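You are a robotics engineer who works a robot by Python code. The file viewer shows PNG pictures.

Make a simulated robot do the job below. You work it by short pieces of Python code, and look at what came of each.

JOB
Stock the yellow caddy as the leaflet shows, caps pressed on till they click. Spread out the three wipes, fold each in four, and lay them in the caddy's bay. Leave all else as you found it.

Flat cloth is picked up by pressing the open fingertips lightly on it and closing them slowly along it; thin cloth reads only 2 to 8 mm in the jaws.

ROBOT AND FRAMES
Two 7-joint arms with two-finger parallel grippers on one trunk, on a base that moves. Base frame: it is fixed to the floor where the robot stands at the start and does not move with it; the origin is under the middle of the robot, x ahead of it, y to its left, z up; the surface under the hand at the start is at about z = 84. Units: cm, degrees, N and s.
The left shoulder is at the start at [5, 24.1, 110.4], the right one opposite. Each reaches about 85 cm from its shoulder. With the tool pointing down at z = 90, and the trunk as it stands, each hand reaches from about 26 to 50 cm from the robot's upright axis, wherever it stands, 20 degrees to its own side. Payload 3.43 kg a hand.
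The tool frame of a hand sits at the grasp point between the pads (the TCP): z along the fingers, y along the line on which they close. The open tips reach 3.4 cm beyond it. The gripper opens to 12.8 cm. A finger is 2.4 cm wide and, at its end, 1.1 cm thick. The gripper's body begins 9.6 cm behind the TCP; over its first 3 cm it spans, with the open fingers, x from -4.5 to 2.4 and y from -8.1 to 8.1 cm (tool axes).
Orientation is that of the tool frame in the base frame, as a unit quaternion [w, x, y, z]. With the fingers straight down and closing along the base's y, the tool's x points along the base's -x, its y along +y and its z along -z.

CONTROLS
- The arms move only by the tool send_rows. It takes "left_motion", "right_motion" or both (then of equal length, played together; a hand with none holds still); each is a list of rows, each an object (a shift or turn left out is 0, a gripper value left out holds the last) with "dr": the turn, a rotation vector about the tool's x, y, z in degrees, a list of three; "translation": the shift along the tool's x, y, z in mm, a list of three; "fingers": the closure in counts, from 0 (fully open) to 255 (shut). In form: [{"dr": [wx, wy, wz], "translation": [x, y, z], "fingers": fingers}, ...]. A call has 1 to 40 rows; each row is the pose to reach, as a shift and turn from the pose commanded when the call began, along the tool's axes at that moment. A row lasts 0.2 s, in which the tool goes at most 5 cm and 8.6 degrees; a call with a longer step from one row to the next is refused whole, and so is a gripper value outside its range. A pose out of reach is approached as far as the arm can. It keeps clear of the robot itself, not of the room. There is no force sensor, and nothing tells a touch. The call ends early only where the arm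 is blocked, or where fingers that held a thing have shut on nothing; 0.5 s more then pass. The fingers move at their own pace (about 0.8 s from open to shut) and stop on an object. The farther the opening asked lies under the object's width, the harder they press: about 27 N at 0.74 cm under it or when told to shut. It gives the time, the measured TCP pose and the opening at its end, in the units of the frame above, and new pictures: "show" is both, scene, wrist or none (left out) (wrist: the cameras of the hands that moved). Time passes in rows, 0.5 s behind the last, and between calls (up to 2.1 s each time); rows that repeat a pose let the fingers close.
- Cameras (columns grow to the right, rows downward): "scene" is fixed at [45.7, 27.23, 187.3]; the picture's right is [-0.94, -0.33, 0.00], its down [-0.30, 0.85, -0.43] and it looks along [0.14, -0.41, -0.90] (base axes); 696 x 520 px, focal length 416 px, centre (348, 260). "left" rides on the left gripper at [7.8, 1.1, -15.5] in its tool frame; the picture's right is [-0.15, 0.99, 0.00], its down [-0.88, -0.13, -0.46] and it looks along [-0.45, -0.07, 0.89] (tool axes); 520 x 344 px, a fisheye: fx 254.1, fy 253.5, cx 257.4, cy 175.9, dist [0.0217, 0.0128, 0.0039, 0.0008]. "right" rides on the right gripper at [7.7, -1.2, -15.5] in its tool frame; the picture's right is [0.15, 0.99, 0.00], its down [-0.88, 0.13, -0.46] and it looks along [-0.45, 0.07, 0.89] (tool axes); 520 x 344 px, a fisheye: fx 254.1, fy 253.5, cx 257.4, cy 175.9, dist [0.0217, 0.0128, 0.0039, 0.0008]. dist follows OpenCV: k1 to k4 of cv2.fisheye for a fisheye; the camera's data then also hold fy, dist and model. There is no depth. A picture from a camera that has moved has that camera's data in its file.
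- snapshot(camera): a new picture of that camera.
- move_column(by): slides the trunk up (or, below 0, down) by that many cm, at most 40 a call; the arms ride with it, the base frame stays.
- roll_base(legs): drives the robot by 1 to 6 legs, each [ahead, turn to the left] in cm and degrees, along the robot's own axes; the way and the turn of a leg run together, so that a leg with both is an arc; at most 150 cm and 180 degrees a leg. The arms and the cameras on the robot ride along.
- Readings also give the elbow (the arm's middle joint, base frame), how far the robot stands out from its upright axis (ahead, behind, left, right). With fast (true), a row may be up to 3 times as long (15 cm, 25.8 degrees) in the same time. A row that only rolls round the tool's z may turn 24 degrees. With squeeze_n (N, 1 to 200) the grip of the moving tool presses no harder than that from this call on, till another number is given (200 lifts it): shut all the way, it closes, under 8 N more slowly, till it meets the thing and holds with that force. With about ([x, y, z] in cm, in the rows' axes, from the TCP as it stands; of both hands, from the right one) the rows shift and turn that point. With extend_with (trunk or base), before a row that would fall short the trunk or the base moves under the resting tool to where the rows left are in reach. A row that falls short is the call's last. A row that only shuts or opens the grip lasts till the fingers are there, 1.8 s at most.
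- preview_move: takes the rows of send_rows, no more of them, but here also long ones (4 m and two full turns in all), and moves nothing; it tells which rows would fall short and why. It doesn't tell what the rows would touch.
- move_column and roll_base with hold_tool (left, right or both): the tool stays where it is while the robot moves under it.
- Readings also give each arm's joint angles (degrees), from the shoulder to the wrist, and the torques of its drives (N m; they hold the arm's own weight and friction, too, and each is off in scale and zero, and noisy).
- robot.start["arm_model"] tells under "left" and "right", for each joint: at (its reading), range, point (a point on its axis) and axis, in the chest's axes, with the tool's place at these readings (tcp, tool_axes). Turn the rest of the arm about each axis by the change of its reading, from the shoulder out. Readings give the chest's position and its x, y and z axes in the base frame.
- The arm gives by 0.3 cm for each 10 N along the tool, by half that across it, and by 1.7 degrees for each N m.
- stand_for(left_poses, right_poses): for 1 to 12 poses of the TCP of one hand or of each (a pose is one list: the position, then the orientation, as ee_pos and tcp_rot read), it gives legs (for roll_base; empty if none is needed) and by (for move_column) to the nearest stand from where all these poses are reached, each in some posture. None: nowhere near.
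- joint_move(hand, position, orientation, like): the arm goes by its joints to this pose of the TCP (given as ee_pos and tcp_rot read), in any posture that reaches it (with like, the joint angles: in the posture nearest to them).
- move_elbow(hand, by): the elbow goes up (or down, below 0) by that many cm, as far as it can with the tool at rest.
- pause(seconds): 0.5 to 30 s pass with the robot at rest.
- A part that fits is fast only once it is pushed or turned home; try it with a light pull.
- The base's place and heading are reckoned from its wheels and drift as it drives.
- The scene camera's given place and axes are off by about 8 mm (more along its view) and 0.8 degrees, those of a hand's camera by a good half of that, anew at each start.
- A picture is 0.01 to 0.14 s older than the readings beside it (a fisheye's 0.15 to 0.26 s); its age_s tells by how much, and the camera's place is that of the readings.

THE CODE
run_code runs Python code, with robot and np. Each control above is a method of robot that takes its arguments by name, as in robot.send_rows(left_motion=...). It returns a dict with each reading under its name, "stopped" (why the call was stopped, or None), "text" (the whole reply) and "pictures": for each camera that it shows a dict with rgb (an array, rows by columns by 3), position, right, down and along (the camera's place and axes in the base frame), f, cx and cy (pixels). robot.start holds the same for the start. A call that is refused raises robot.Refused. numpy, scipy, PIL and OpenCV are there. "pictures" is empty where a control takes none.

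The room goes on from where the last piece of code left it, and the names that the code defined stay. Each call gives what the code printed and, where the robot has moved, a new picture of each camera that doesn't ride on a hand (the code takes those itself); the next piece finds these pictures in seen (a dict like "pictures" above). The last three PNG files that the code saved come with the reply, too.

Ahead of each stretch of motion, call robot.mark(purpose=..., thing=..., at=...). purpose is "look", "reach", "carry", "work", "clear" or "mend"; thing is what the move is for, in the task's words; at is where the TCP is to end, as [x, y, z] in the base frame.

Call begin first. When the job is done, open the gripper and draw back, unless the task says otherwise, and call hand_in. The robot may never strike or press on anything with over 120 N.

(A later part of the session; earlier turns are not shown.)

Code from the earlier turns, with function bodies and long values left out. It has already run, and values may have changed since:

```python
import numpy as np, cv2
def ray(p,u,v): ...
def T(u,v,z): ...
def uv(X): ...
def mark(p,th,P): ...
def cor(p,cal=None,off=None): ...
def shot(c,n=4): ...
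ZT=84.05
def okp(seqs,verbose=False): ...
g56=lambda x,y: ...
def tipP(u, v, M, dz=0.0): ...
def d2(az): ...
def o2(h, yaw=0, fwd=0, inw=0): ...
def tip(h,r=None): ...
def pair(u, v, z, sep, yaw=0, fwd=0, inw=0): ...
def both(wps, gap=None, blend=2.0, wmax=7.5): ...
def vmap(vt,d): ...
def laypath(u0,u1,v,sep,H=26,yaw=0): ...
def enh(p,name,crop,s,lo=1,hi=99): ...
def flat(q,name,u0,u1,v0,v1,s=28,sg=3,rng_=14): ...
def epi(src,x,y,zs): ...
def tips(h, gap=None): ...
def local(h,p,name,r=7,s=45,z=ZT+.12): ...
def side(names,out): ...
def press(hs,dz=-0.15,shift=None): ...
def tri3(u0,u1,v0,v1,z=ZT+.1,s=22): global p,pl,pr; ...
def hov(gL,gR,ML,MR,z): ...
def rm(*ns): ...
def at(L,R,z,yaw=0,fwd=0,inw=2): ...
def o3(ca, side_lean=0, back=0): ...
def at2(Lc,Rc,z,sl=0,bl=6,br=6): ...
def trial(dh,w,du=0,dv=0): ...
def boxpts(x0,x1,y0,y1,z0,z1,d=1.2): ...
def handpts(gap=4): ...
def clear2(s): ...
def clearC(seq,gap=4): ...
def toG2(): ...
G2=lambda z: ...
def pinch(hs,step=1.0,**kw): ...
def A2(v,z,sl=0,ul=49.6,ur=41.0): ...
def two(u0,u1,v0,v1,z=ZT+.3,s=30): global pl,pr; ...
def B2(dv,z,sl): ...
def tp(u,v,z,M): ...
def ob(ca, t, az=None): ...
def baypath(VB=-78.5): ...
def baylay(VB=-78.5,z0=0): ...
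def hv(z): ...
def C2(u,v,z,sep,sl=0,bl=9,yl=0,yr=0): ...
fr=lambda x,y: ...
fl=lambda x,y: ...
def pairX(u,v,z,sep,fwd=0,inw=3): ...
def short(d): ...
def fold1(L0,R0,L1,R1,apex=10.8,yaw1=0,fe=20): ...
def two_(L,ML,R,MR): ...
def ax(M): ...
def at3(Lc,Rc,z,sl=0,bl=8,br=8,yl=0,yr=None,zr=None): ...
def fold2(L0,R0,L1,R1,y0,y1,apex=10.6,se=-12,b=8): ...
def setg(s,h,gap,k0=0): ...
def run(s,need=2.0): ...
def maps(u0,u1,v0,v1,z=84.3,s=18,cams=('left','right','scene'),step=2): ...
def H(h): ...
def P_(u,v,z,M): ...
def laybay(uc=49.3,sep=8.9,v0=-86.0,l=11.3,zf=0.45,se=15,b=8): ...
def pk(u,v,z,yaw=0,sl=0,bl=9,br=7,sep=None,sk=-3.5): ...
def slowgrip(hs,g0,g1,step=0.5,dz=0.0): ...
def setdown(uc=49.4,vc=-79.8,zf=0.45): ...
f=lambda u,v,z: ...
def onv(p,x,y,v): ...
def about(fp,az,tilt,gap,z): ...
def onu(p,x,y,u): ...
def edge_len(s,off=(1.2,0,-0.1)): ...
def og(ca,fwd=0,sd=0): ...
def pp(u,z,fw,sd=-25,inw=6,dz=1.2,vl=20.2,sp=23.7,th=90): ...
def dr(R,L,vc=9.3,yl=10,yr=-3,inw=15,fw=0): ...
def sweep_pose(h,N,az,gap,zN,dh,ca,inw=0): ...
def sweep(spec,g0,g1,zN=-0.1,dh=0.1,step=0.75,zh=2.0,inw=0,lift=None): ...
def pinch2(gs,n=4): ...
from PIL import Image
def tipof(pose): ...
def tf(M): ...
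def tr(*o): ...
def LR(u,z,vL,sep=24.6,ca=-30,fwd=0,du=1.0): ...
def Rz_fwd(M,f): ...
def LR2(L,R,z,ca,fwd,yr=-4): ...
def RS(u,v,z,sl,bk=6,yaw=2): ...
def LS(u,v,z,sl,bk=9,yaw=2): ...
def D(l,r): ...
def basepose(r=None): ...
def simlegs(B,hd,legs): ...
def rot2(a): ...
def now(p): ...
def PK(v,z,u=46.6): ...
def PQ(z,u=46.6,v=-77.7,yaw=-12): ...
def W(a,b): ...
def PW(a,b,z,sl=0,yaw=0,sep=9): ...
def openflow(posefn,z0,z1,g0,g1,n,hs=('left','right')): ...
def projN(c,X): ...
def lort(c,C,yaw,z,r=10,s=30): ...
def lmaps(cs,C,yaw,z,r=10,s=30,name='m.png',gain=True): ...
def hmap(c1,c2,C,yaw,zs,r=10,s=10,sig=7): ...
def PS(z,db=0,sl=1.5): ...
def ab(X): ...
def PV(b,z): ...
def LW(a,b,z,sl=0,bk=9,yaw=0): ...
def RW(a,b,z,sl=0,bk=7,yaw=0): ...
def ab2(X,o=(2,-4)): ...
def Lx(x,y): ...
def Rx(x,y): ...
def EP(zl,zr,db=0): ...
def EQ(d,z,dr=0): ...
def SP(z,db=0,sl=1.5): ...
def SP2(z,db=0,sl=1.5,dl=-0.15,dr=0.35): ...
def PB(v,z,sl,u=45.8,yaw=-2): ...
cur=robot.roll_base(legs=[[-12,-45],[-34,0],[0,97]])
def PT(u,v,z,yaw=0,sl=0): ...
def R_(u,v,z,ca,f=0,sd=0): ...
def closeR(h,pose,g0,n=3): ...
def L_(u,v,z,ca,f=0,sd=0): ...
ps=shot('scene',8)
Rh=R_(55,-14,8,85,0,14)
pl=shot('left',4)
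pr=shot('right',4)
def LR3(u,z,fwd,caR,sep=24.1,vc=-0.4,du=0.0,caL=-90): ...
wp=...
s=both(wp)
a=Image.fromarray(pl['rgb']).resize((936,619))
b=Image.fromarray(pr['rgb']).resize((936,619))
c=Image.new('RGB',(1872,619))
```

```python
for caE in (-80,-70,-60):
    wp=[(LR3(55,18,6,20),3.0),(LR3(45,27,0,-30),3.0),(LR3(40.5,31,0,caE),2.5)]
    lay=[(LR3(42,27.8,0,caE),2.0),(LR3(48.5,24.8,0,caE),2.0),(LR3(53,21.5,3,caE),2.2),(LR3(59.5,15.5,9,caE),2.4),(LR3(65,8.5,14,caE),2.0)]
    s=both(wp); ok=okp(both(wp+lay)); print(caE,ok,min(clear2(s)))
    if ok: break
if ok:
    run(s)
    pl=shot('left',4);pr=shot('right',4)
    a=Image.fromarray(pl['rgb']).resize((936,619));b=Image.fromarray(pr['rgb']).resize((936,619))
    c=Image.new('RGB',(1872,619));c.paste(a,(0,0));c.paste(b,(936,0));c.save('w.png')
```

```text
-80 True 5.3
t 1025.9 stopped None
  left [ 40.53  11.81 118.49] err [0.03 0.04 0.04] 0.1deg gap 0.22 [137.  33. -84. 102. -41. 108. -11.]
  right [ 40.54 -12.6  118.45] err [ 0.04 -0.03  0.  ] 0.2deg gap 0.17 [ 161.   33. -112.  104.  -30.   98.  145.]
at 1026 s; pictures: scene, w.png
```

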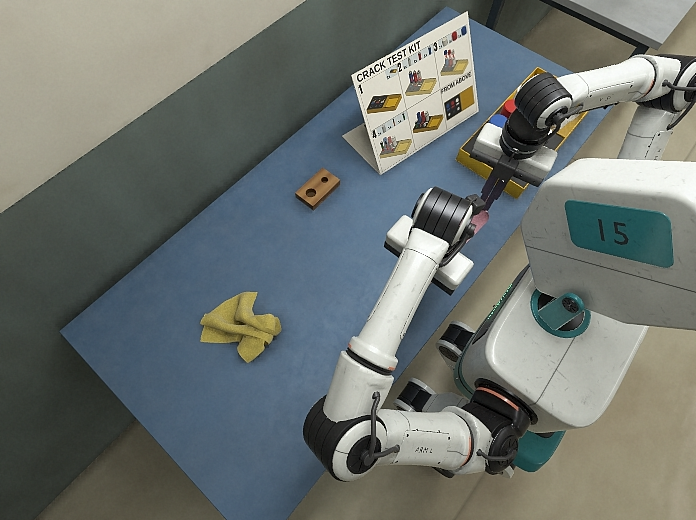

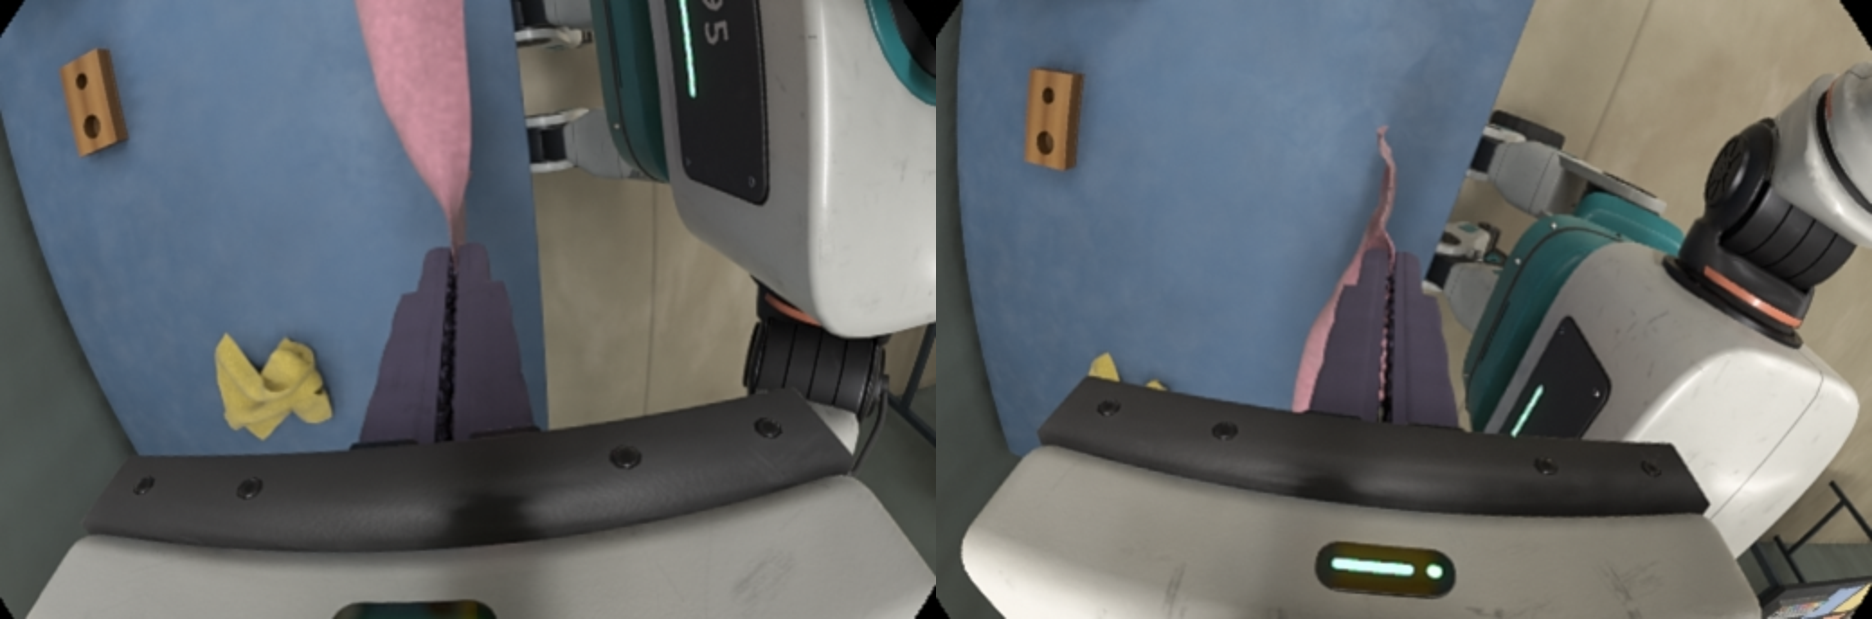

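```python
print(tip('left'),tip('right'))
print(len(lay))
```

```text
[ 40.52  11.69 115.09] [ 40.54 -12.49 115.05]
5
at 1026 s; pictures: none, as the robot has not moved
```

```python
for w in lay: print({h:np.round(uv(w[0][h][0]+3.4*w[0][h][1][:,2]),1) for h in w[0]},w[1])
mark('work','pink wipe',lay[-1][0]['left'][0])
run(both(lay))
print(tip('left'),tip('right'),cur['left_opening'] if 'left_opening' in cur else [k for k in cur])
maps(30,72,-22,22,z=84.2,s=14)
```

```text
{'left': array([ 42. ,  11.6, 111.8]), 'right': array([ 42. , -12.5, 111.8])} 2.0
{'left': array([ 48.5,  11.6, 108.8]), 'right': array([ 48.5, -12.5, 108.8])} 2.0
{'left': array([ 53. ,  11.7, 105.6]), 'right': array([ 53. , -12.4, 105.6])} 2.2
{'left': array([59.5, 11.6, 99.6]), 'right': array([ 59.5, -12.4,  99.6])} 2.4
{'left': array([65. , 11.6, 92.6]), 'right': array([ 65. , -12.5,  92.6])} 2.0
t 1030.4 stopped None
  left [64.15 11.74 95.82] err [-0.03 -0.02 -0.03] 0.2deg gap 0.22 [ 111.   28. -103.   93.  -83.   78.  -28.]
  right [ 64.18 -12.57  95.81] err [ 0.01  0.   -0.04] 0.1deg gap 0.17 [ 128.   26. -127.   97.  -68.   62.  139.]
[64.96 11.64 92.52] [ 65.   -12.45  92.51] ['stopped', 'text', 't', 'left_ee_pos', 'left_tcp_rot', 'left_finger_gap', 'left_joint angles', 'left_joint torques', 'left_elbow', 'right_ee_pos', 'right_tcp_rot', 'right_finger_gap', 'right_joint angles', 'right_joint torques', 'right_elbow', "left joints allow a turn about the tool's z of", "right joints allow a turn about the tool's z of", 'trunk travel left (down, up)', 'robot x, y, heading', 'stands out', 'chest position', 'chest axes', 'pictures']
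at 1030 s; pictures: scene, abc.png
```

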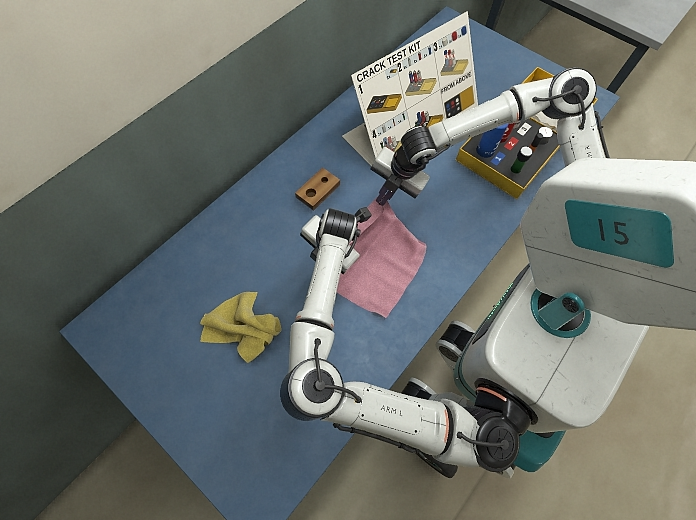

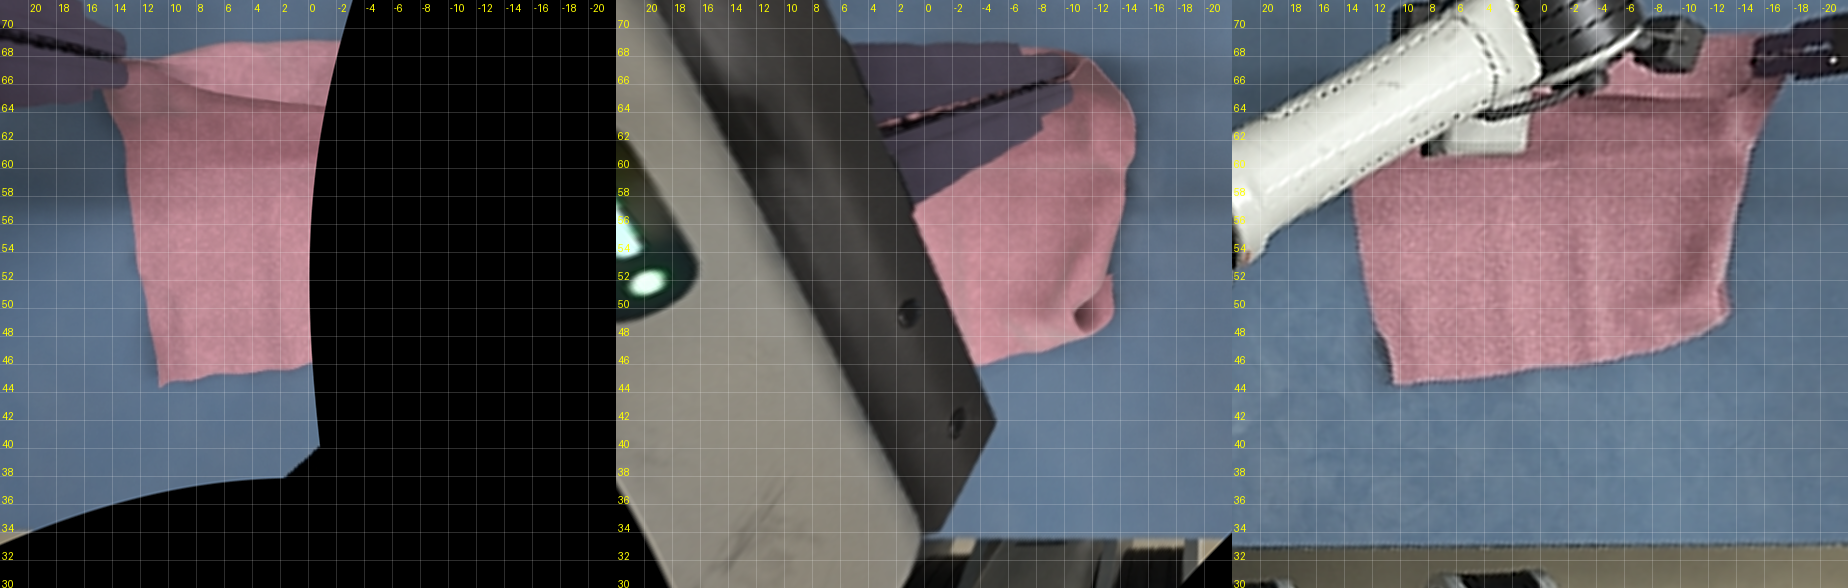

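```python
enh(pl,'a.png',None,2) if False else None
Image.fromarray(pl['rgb']).resize((1040,688),Image.LANCZOS).save('a.png')
Image.fromarray(pr['rgb']).resize((1040,688),Image.LANCZOS).save('b.png')
Image.fromarray(ps['rgb'][180:340,310:450]).resize((980,1120),Image.LANCZOS).save('c.png')
```

```text
at 1030 s; pictures: a.png, b.png, c.png
```

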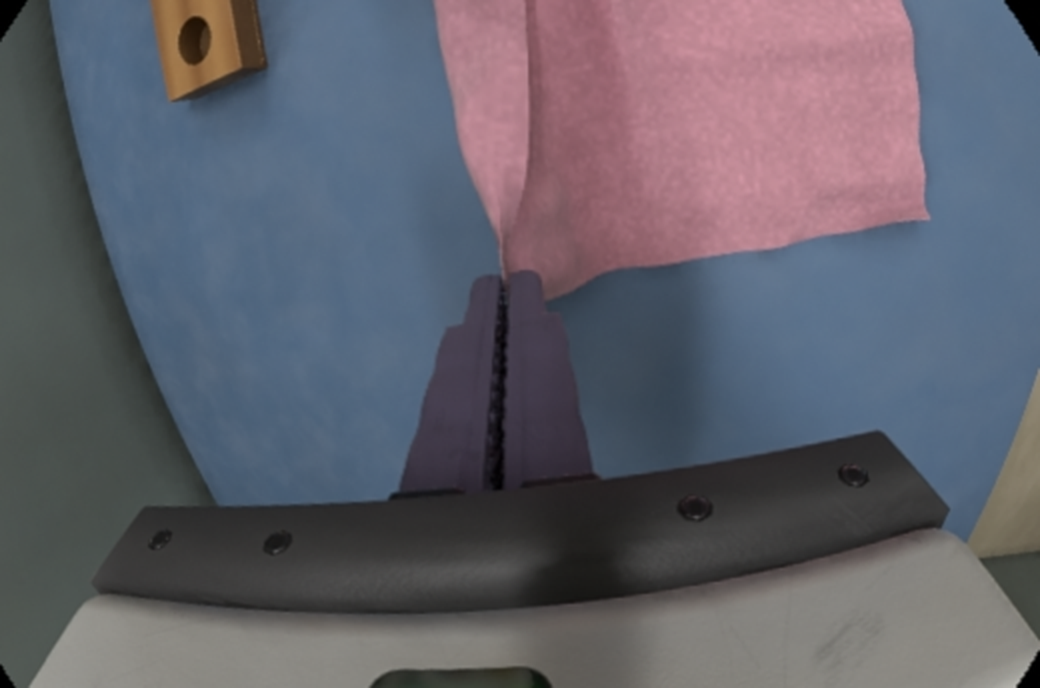

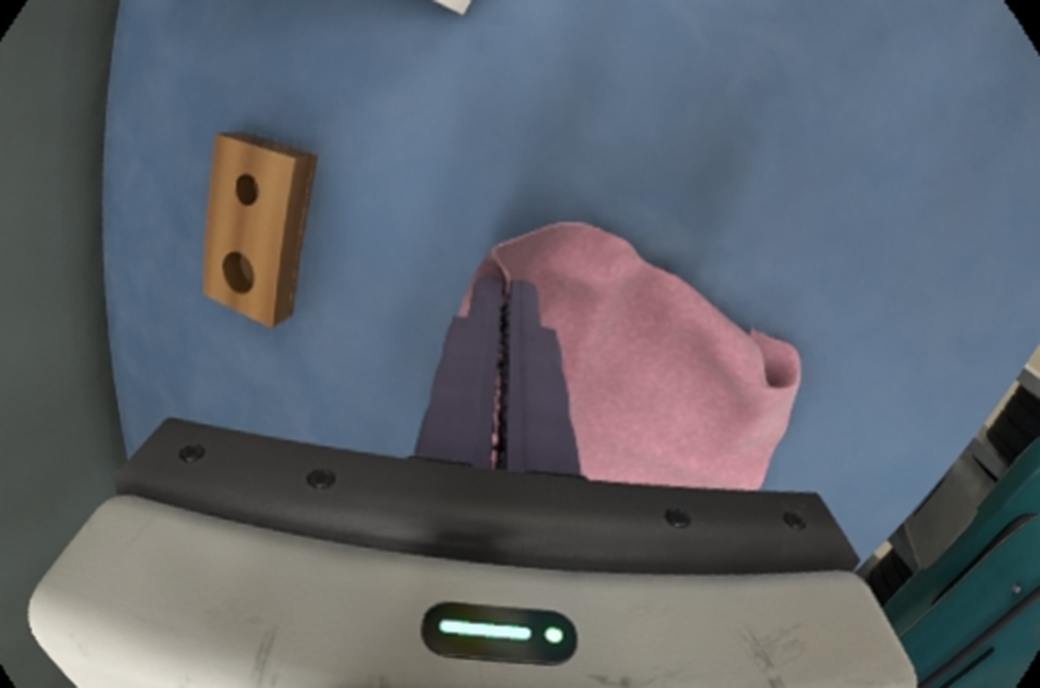

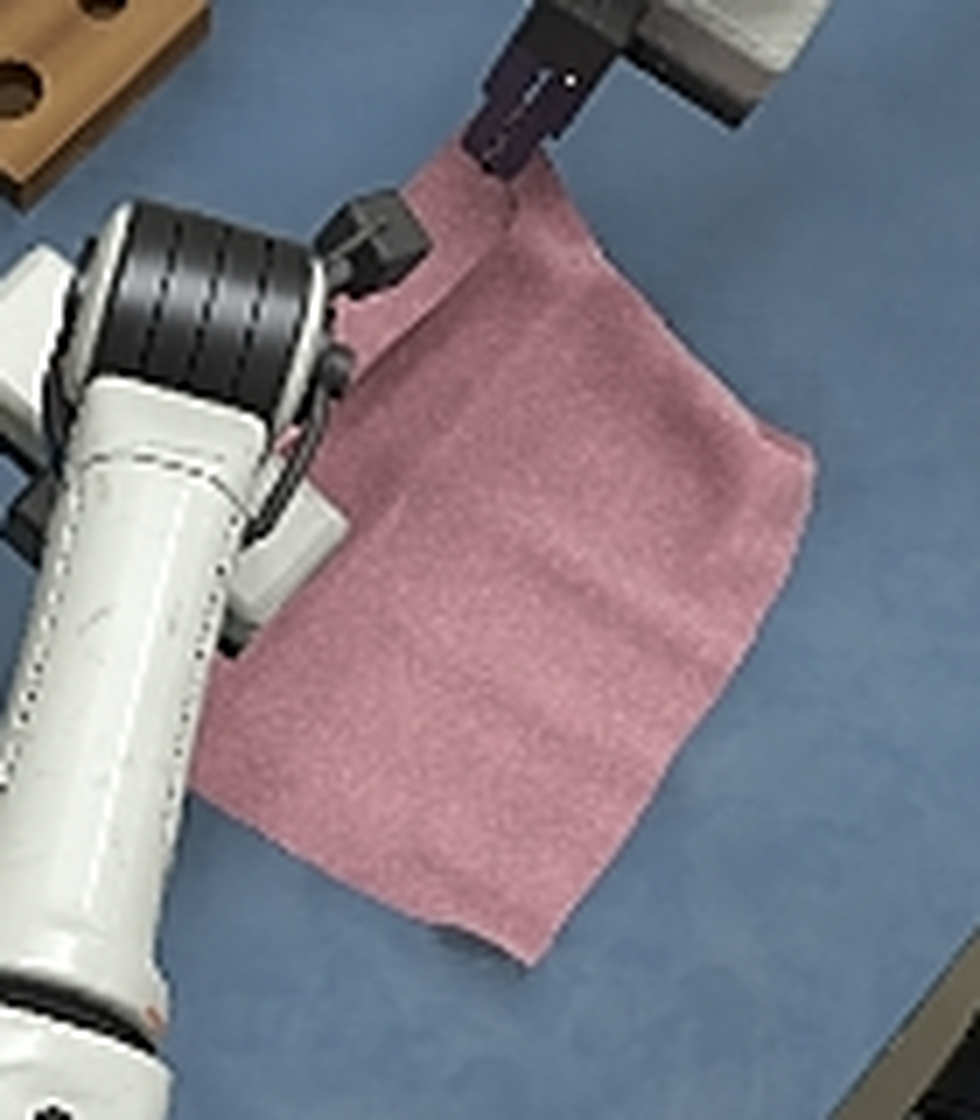

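```python
def zoom(p,box,s,name):
    a=p['rgb'][box[1]:box[3],box[0]:box[2]].astype(float)
    lo,hi=np.percentile(a,1),np.percentile(a,99.7); a=np.clip((a-lo)/(hi-lo)*255,0,255).astype(np.uint8)
    Image.fromarray(a).resize((a.shape[1]*s,a.shape[0]*s),Image.BICUBIC).save(name)
zoom(pr,(300,110,420,250),8,'a.png')
zoom(ps,(385,205,440,275),16,'b.png')
```

```text
at 1030 s; pictures: a.png, b.png
```

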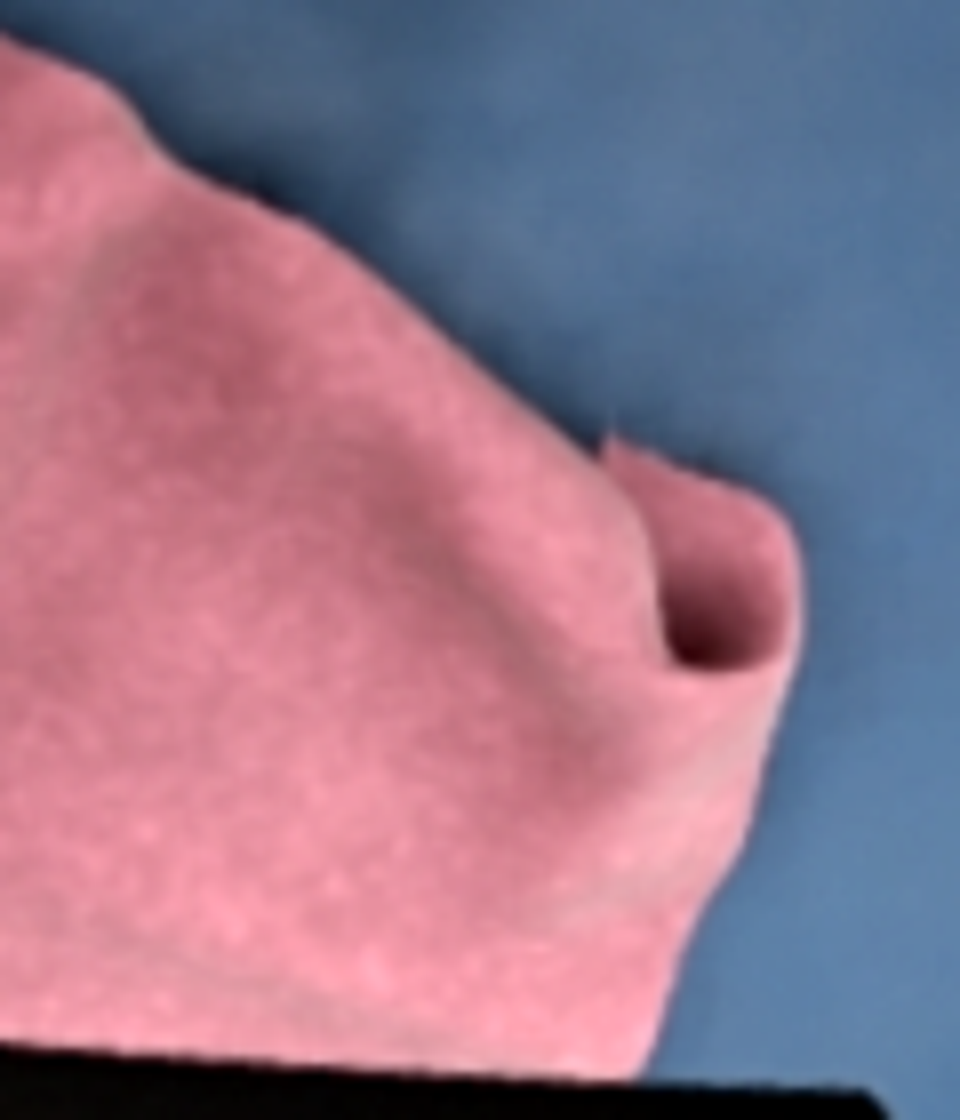

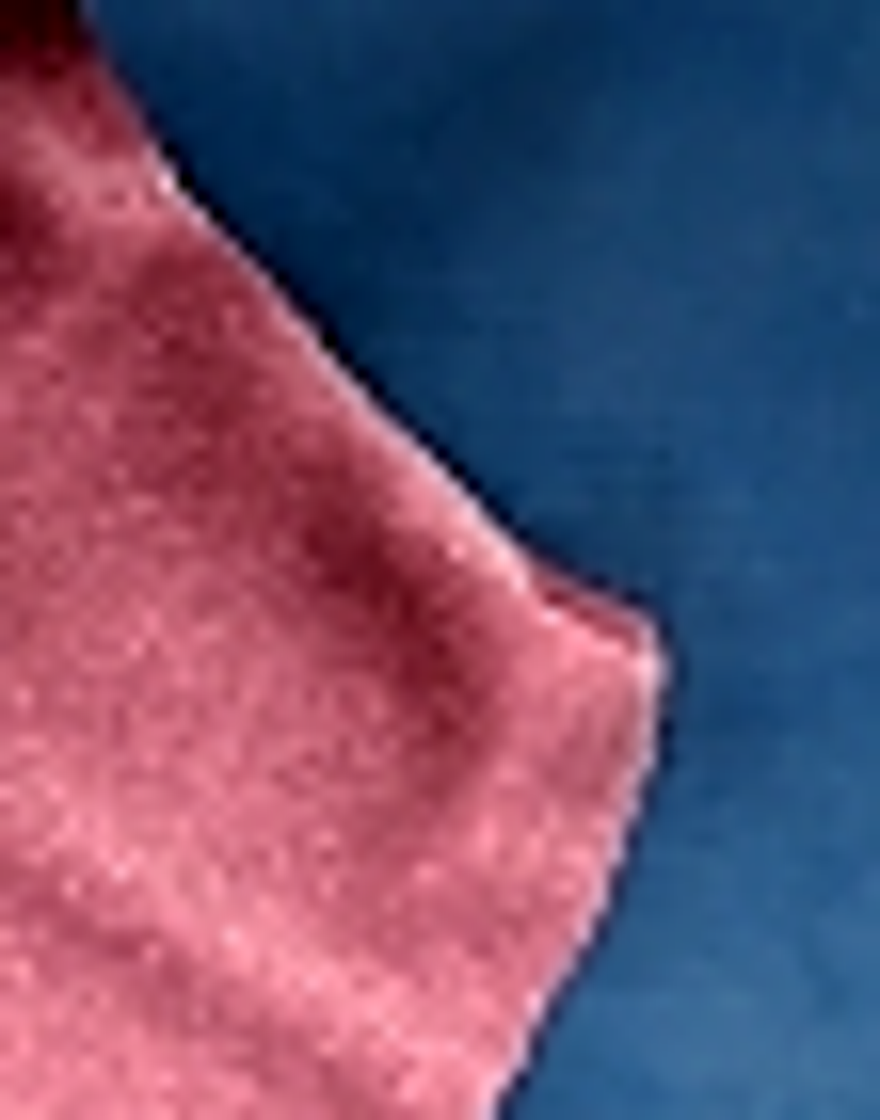

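```python
w=[(LR3(70.5,9.0,19,-80),1.6)]
s=both(w)
mark('work','pink wipe',w[-1][0]['left'][0])
run(s)
maps(36,76,-20,20,z=84.2,s=15)
zoom(pr,(260,100,440,260),6,'a.png')
```

```text
t 1032.0 stopped None
  left [69.37 11.8  96.24] err [-0.02  0.03 -0.02] 0.2deg gap 0.22 [ 109.   25. -103.   85.  -88.   75.  -32.]
  right [ 69.4  -12.51  96.18] err [ 0.    0.06 -0.08] 0.2deg gap 0.17 [ 125.   24. -127.   88.  -71.   60.  136.]
at 1032 s; pictures: scene, abc.png, a.png
```

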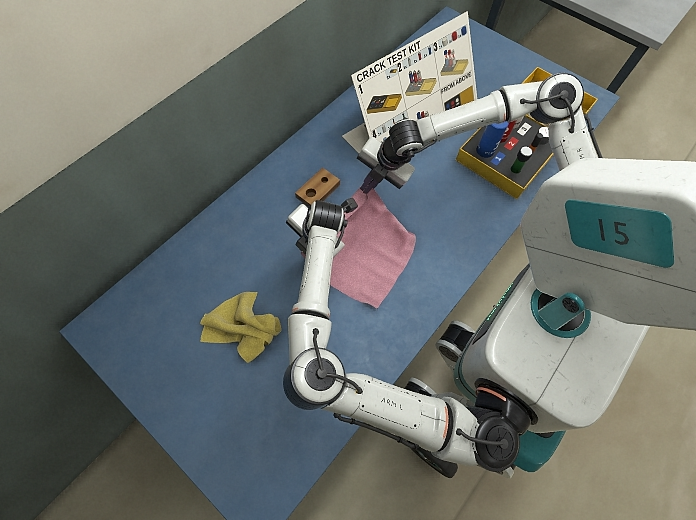

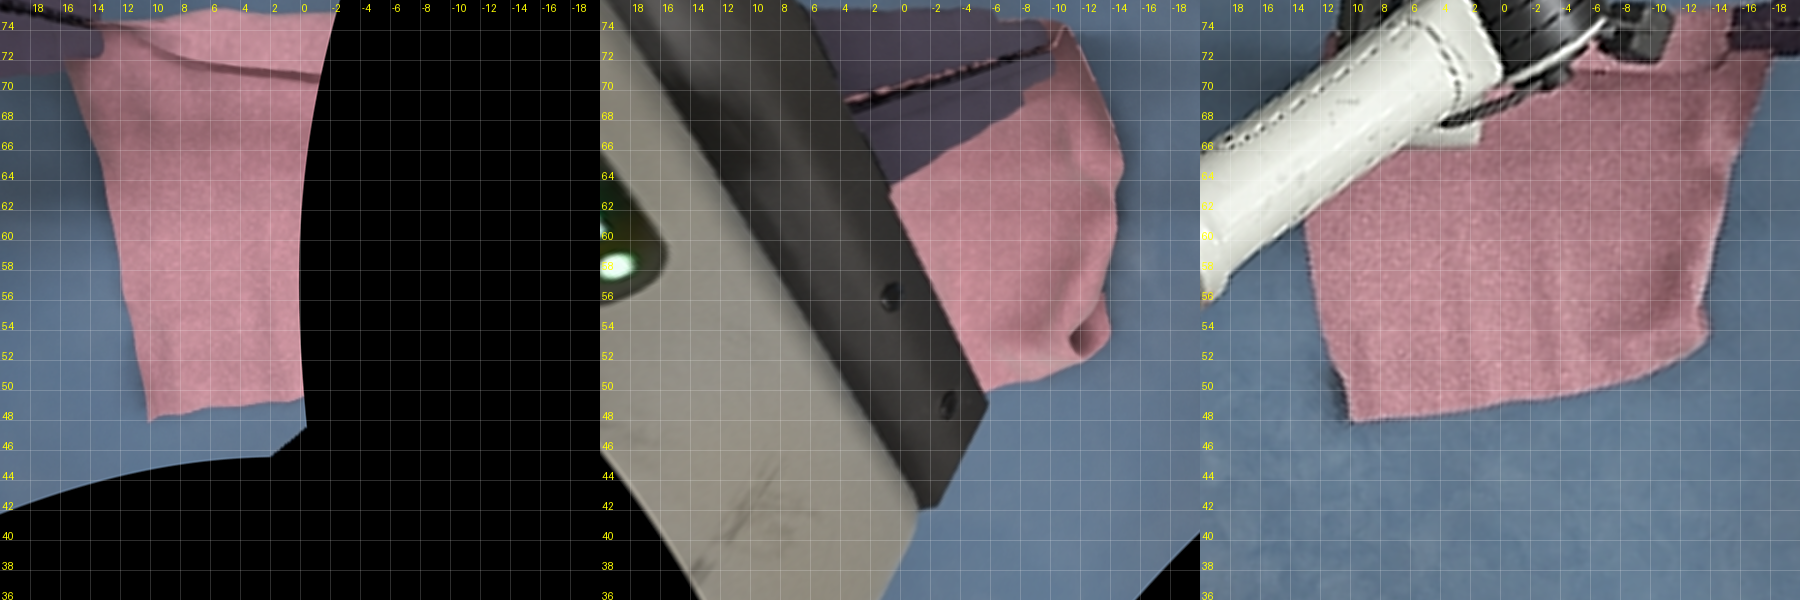

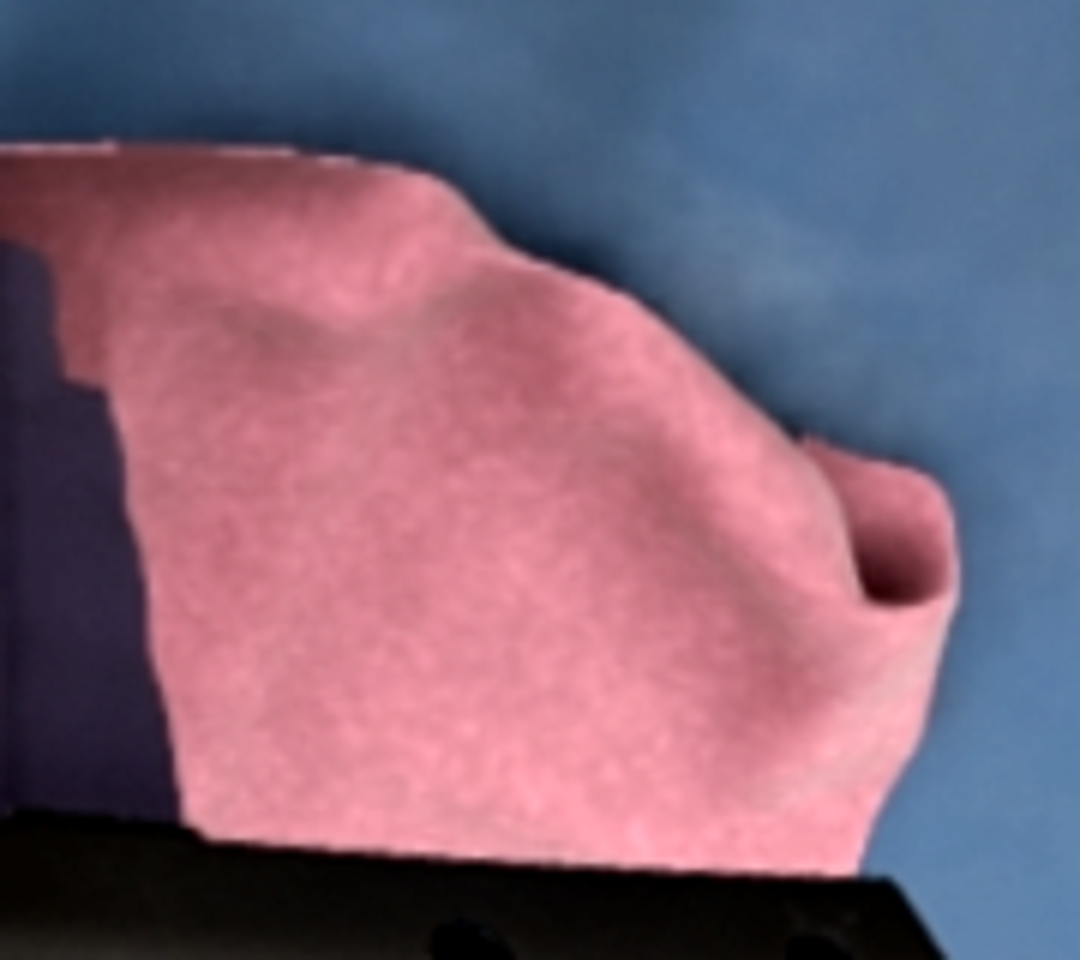

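```python
w=[(LR3(63,19,14,-80),2.6),(LR3(55,27,10,-80),2.6),(LR3(53,31.5,10,-80),2.0)]
s=both(w)
mark('mend','pink wipe',w[-1][0]['left'][0])
run(s)
pl,pr,ps=shot('left'),shot('right'),shot('scene')
Image.fromarray(pl['rgb']).resize((1040,688),Image.LANCZOS).save('a.png')
Image.fromarray(pr['rgb']).resize((1040,688),Image.LANCZOS).save('b.png')
Image.fromarray(ps['rgb'][160:360,300:500]).resize((1000,1000),Image.LANCZOS).save('c.png')
```

```text
t 1035.3 stopped None
  left [ 52.39  11.81 118.93] err [-0.02  0.04  0.03] 0.3deg gap 0.22 [133.  28. -88.  88. -59. 106. -26.]
  right [ 52.46 -12.57 118.93] err [0.05 0.   0.03] 0.3deg gap 0.17 [ 152.   29. -113.   91.  -46.   94.  136.]
at 1036 s; pictures: scene, a.png, b.png, c.png
```

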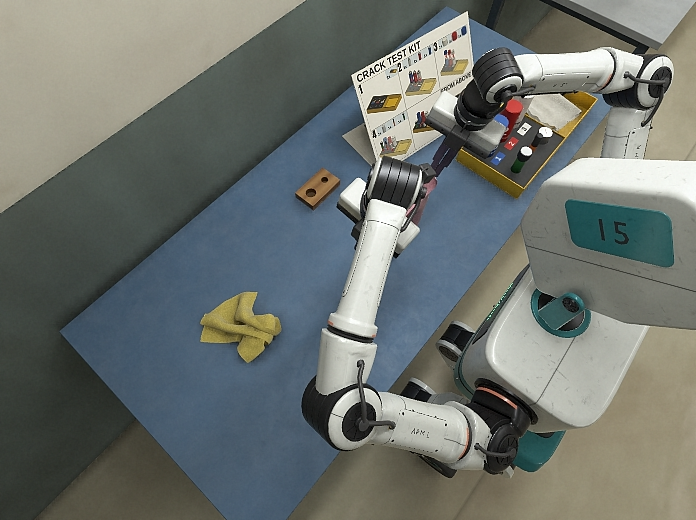

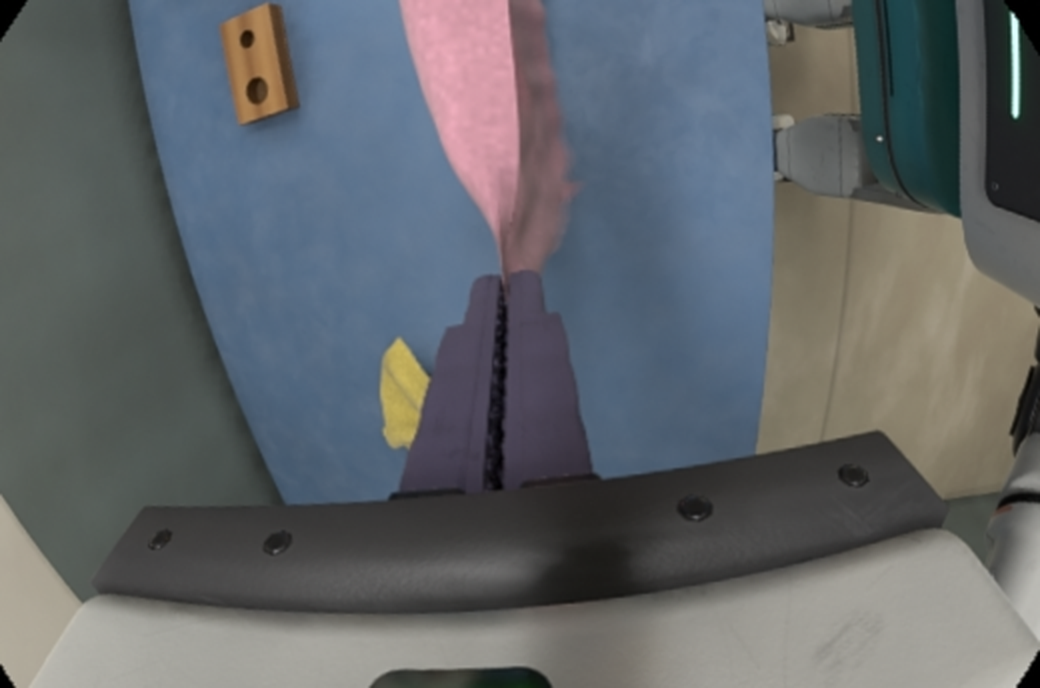

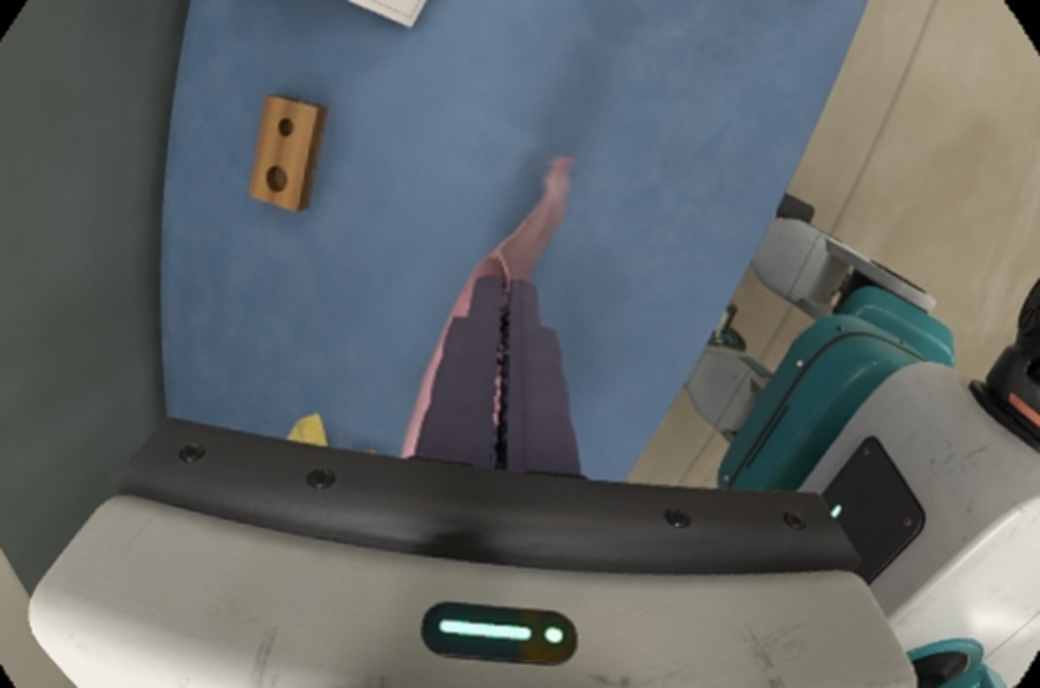

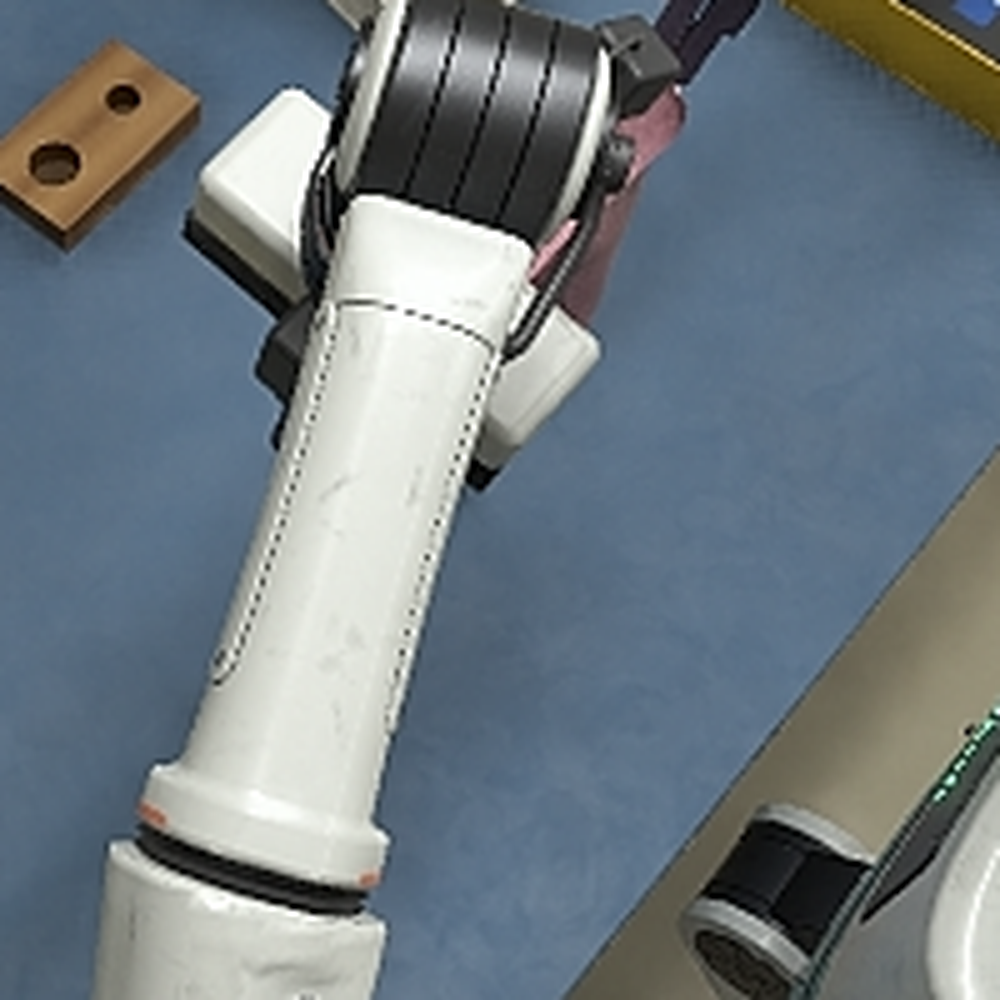

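```python
pl,pr,ps=shot('left'),shot('right'),shot('scene')
zoom(pr,(230,60,330,160),9,'a.png'); zoom(pl,(230,0,330,150),7,'b.png')
def ray_at(c,x,y,zs):
    o=np.array(c['position']); 
    d=ray(c,x,y) if 'ray' in globals() else None
    d=d[1] if isinstance(d,tuple) else d
    return [np.round(uv(o+d*(ZT+z-o[2])/d[2]),1) for z in zs]
try:
    print(ray_at(cor(pr),282,80,[0,2,4,6,8]))
    print(ray_at(cor(pl),290,93,[0,2,4,6,8]))
except Exception as e: print(e)
```

```text
[array([ 54.5, -15.5,  84. ]), array([ 54.4, -15.7,  86. ]), array([ 54.3, -15.9,  88. ]), array([ 54.2, -16.1,  90. ]), array([ 54.1, -16.3,  92. ])]
[array([52.3, 11.8, 84. ]), array([52.2, 11.5, 86. ]), array([52. , 11.2, 88. ]), array([51.8, 10.9, 90. ]), array([51.7, 10.7, 92. ])]
at 1037 s; pictures: a.png, b.png
```

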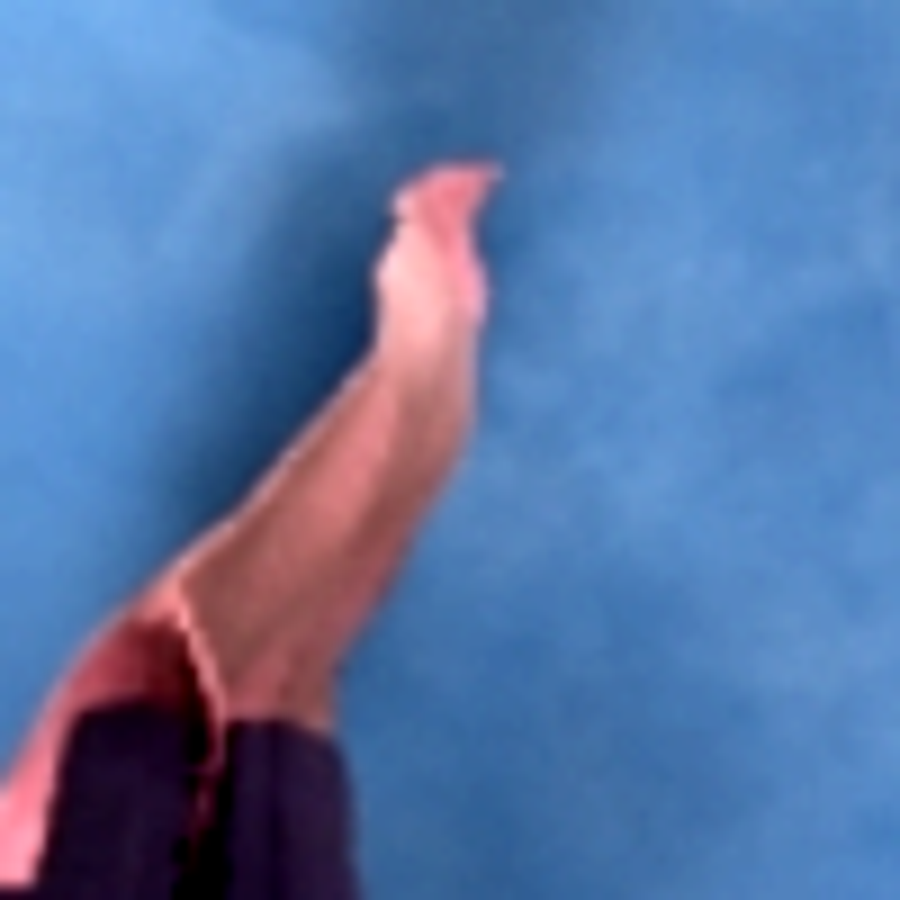

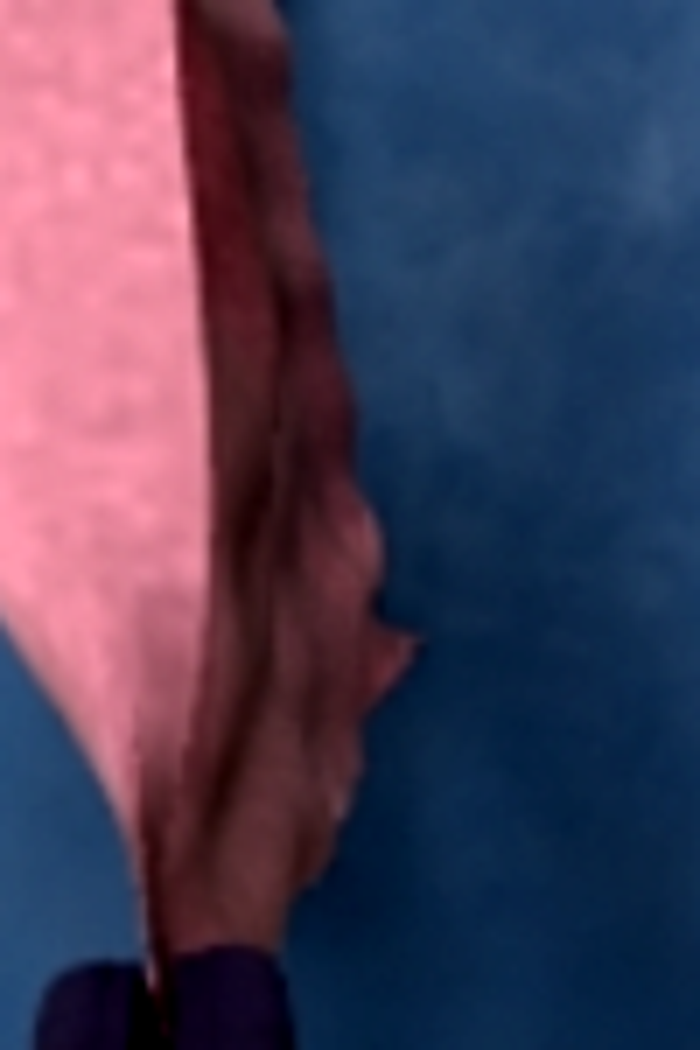

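```python
w=[(LR3(40,32.3,2,-80),2.6),(LR3(37.5,32,0,-80),1.2)]
s=both(w); print(okp(s),clear2(s).min())
w2=[(LR3(39,31.8,0,-80),1.4),(LR3(47,29.0,3,-80),2.2),(LR3(52,26.3,6,-80),2.2)]
s=both(w+w2,blend=1.2); 
mark('work','pink wipe',w2[-1][0]['left'][0])
run(s)
pl,pr,ps=shot('left'),shot('right'),shot('scene')
zoom(pr,(220,40,380,200),6,'a.png'); zoom(pl,(210,0,370,160),6,'b.png')
```

```text
True 9.3
t 1040.8 stopped None
  left [ 51.68  11.77 113.71] err [ 0.04  0.   -0.02] 0.2deg gap 0.22 [132.  30. -94.  95. -56.  99. -25.]
  right [ 51.71 -12.55 113.74] err [0.07 0.01 0.01] 0.3deg gap 0.17 [ 148.   31. -114.   98.  -46.   90.  139.]
at 1042 s; pictures: scene, a.png, b.png
```

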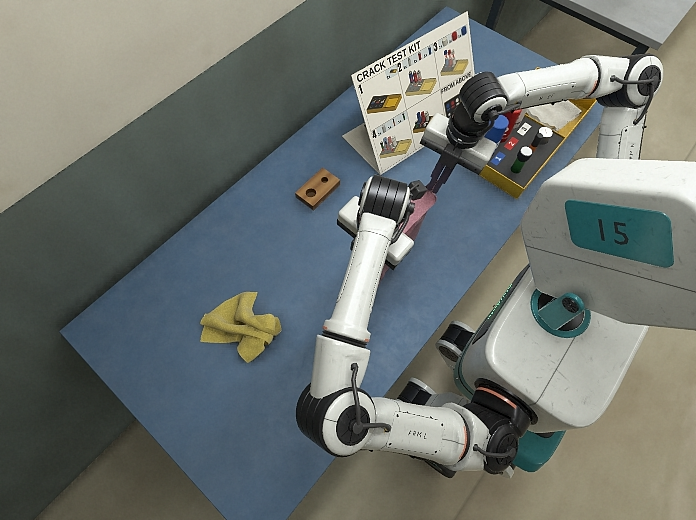

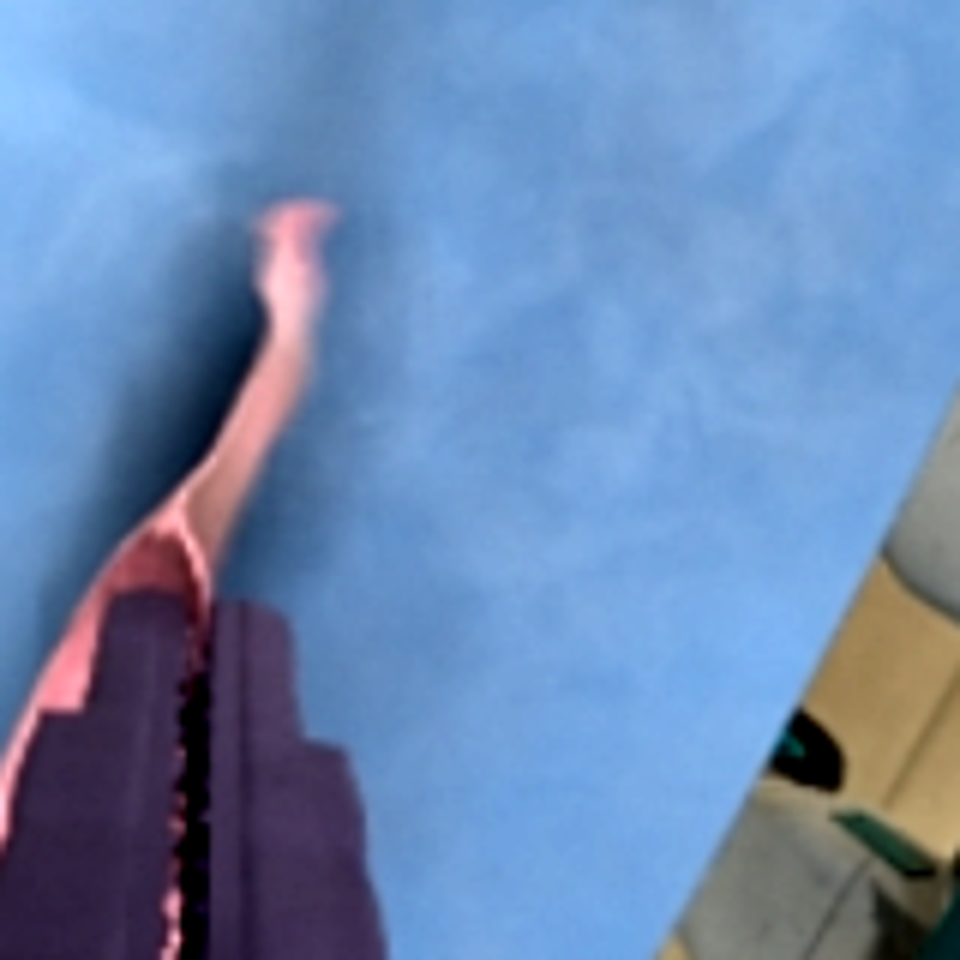

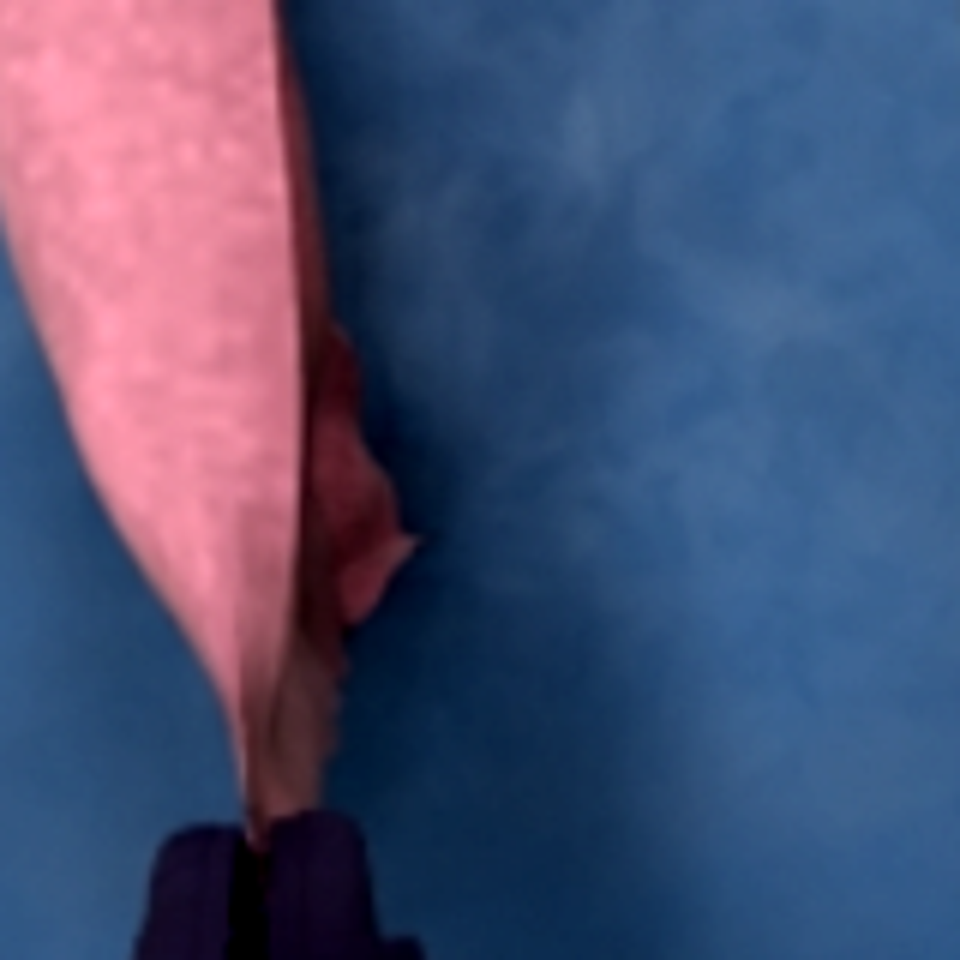

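```python
pl,pr,ps=shot('left'),shot('right'),shot('scene')
print(ray_at(cor(pr),275.8,75,[0,2,4,6]))
print(ray_at(cor(pl),210+418/6,540/6,[0,2,4,6]))
zoom(pr,(240,50,320,150),10,'a.png'); zoom(ps,(370,180,450,290),10,'b.png')
Image.fromarray(pl['rgb']).resize((1040,688),Image.LANCZOS).save('c.png')
```

```text
[array([ 52.6, -16.4,  84. ]), array([ 52.6, -16.6,  86. ]), array([ 52.6, -16.8,  88. ]), array([ 52.5, -17. ,  90. ])]
[array([50.6, 10.3, 84. ]), array([50.5, 10.1, 86. ]), array([50.4,  9.8, 88. ]), array([50.3,  9.6, 90. ])]
at 1043 s; pictures: a.png, b.png, c.png
```

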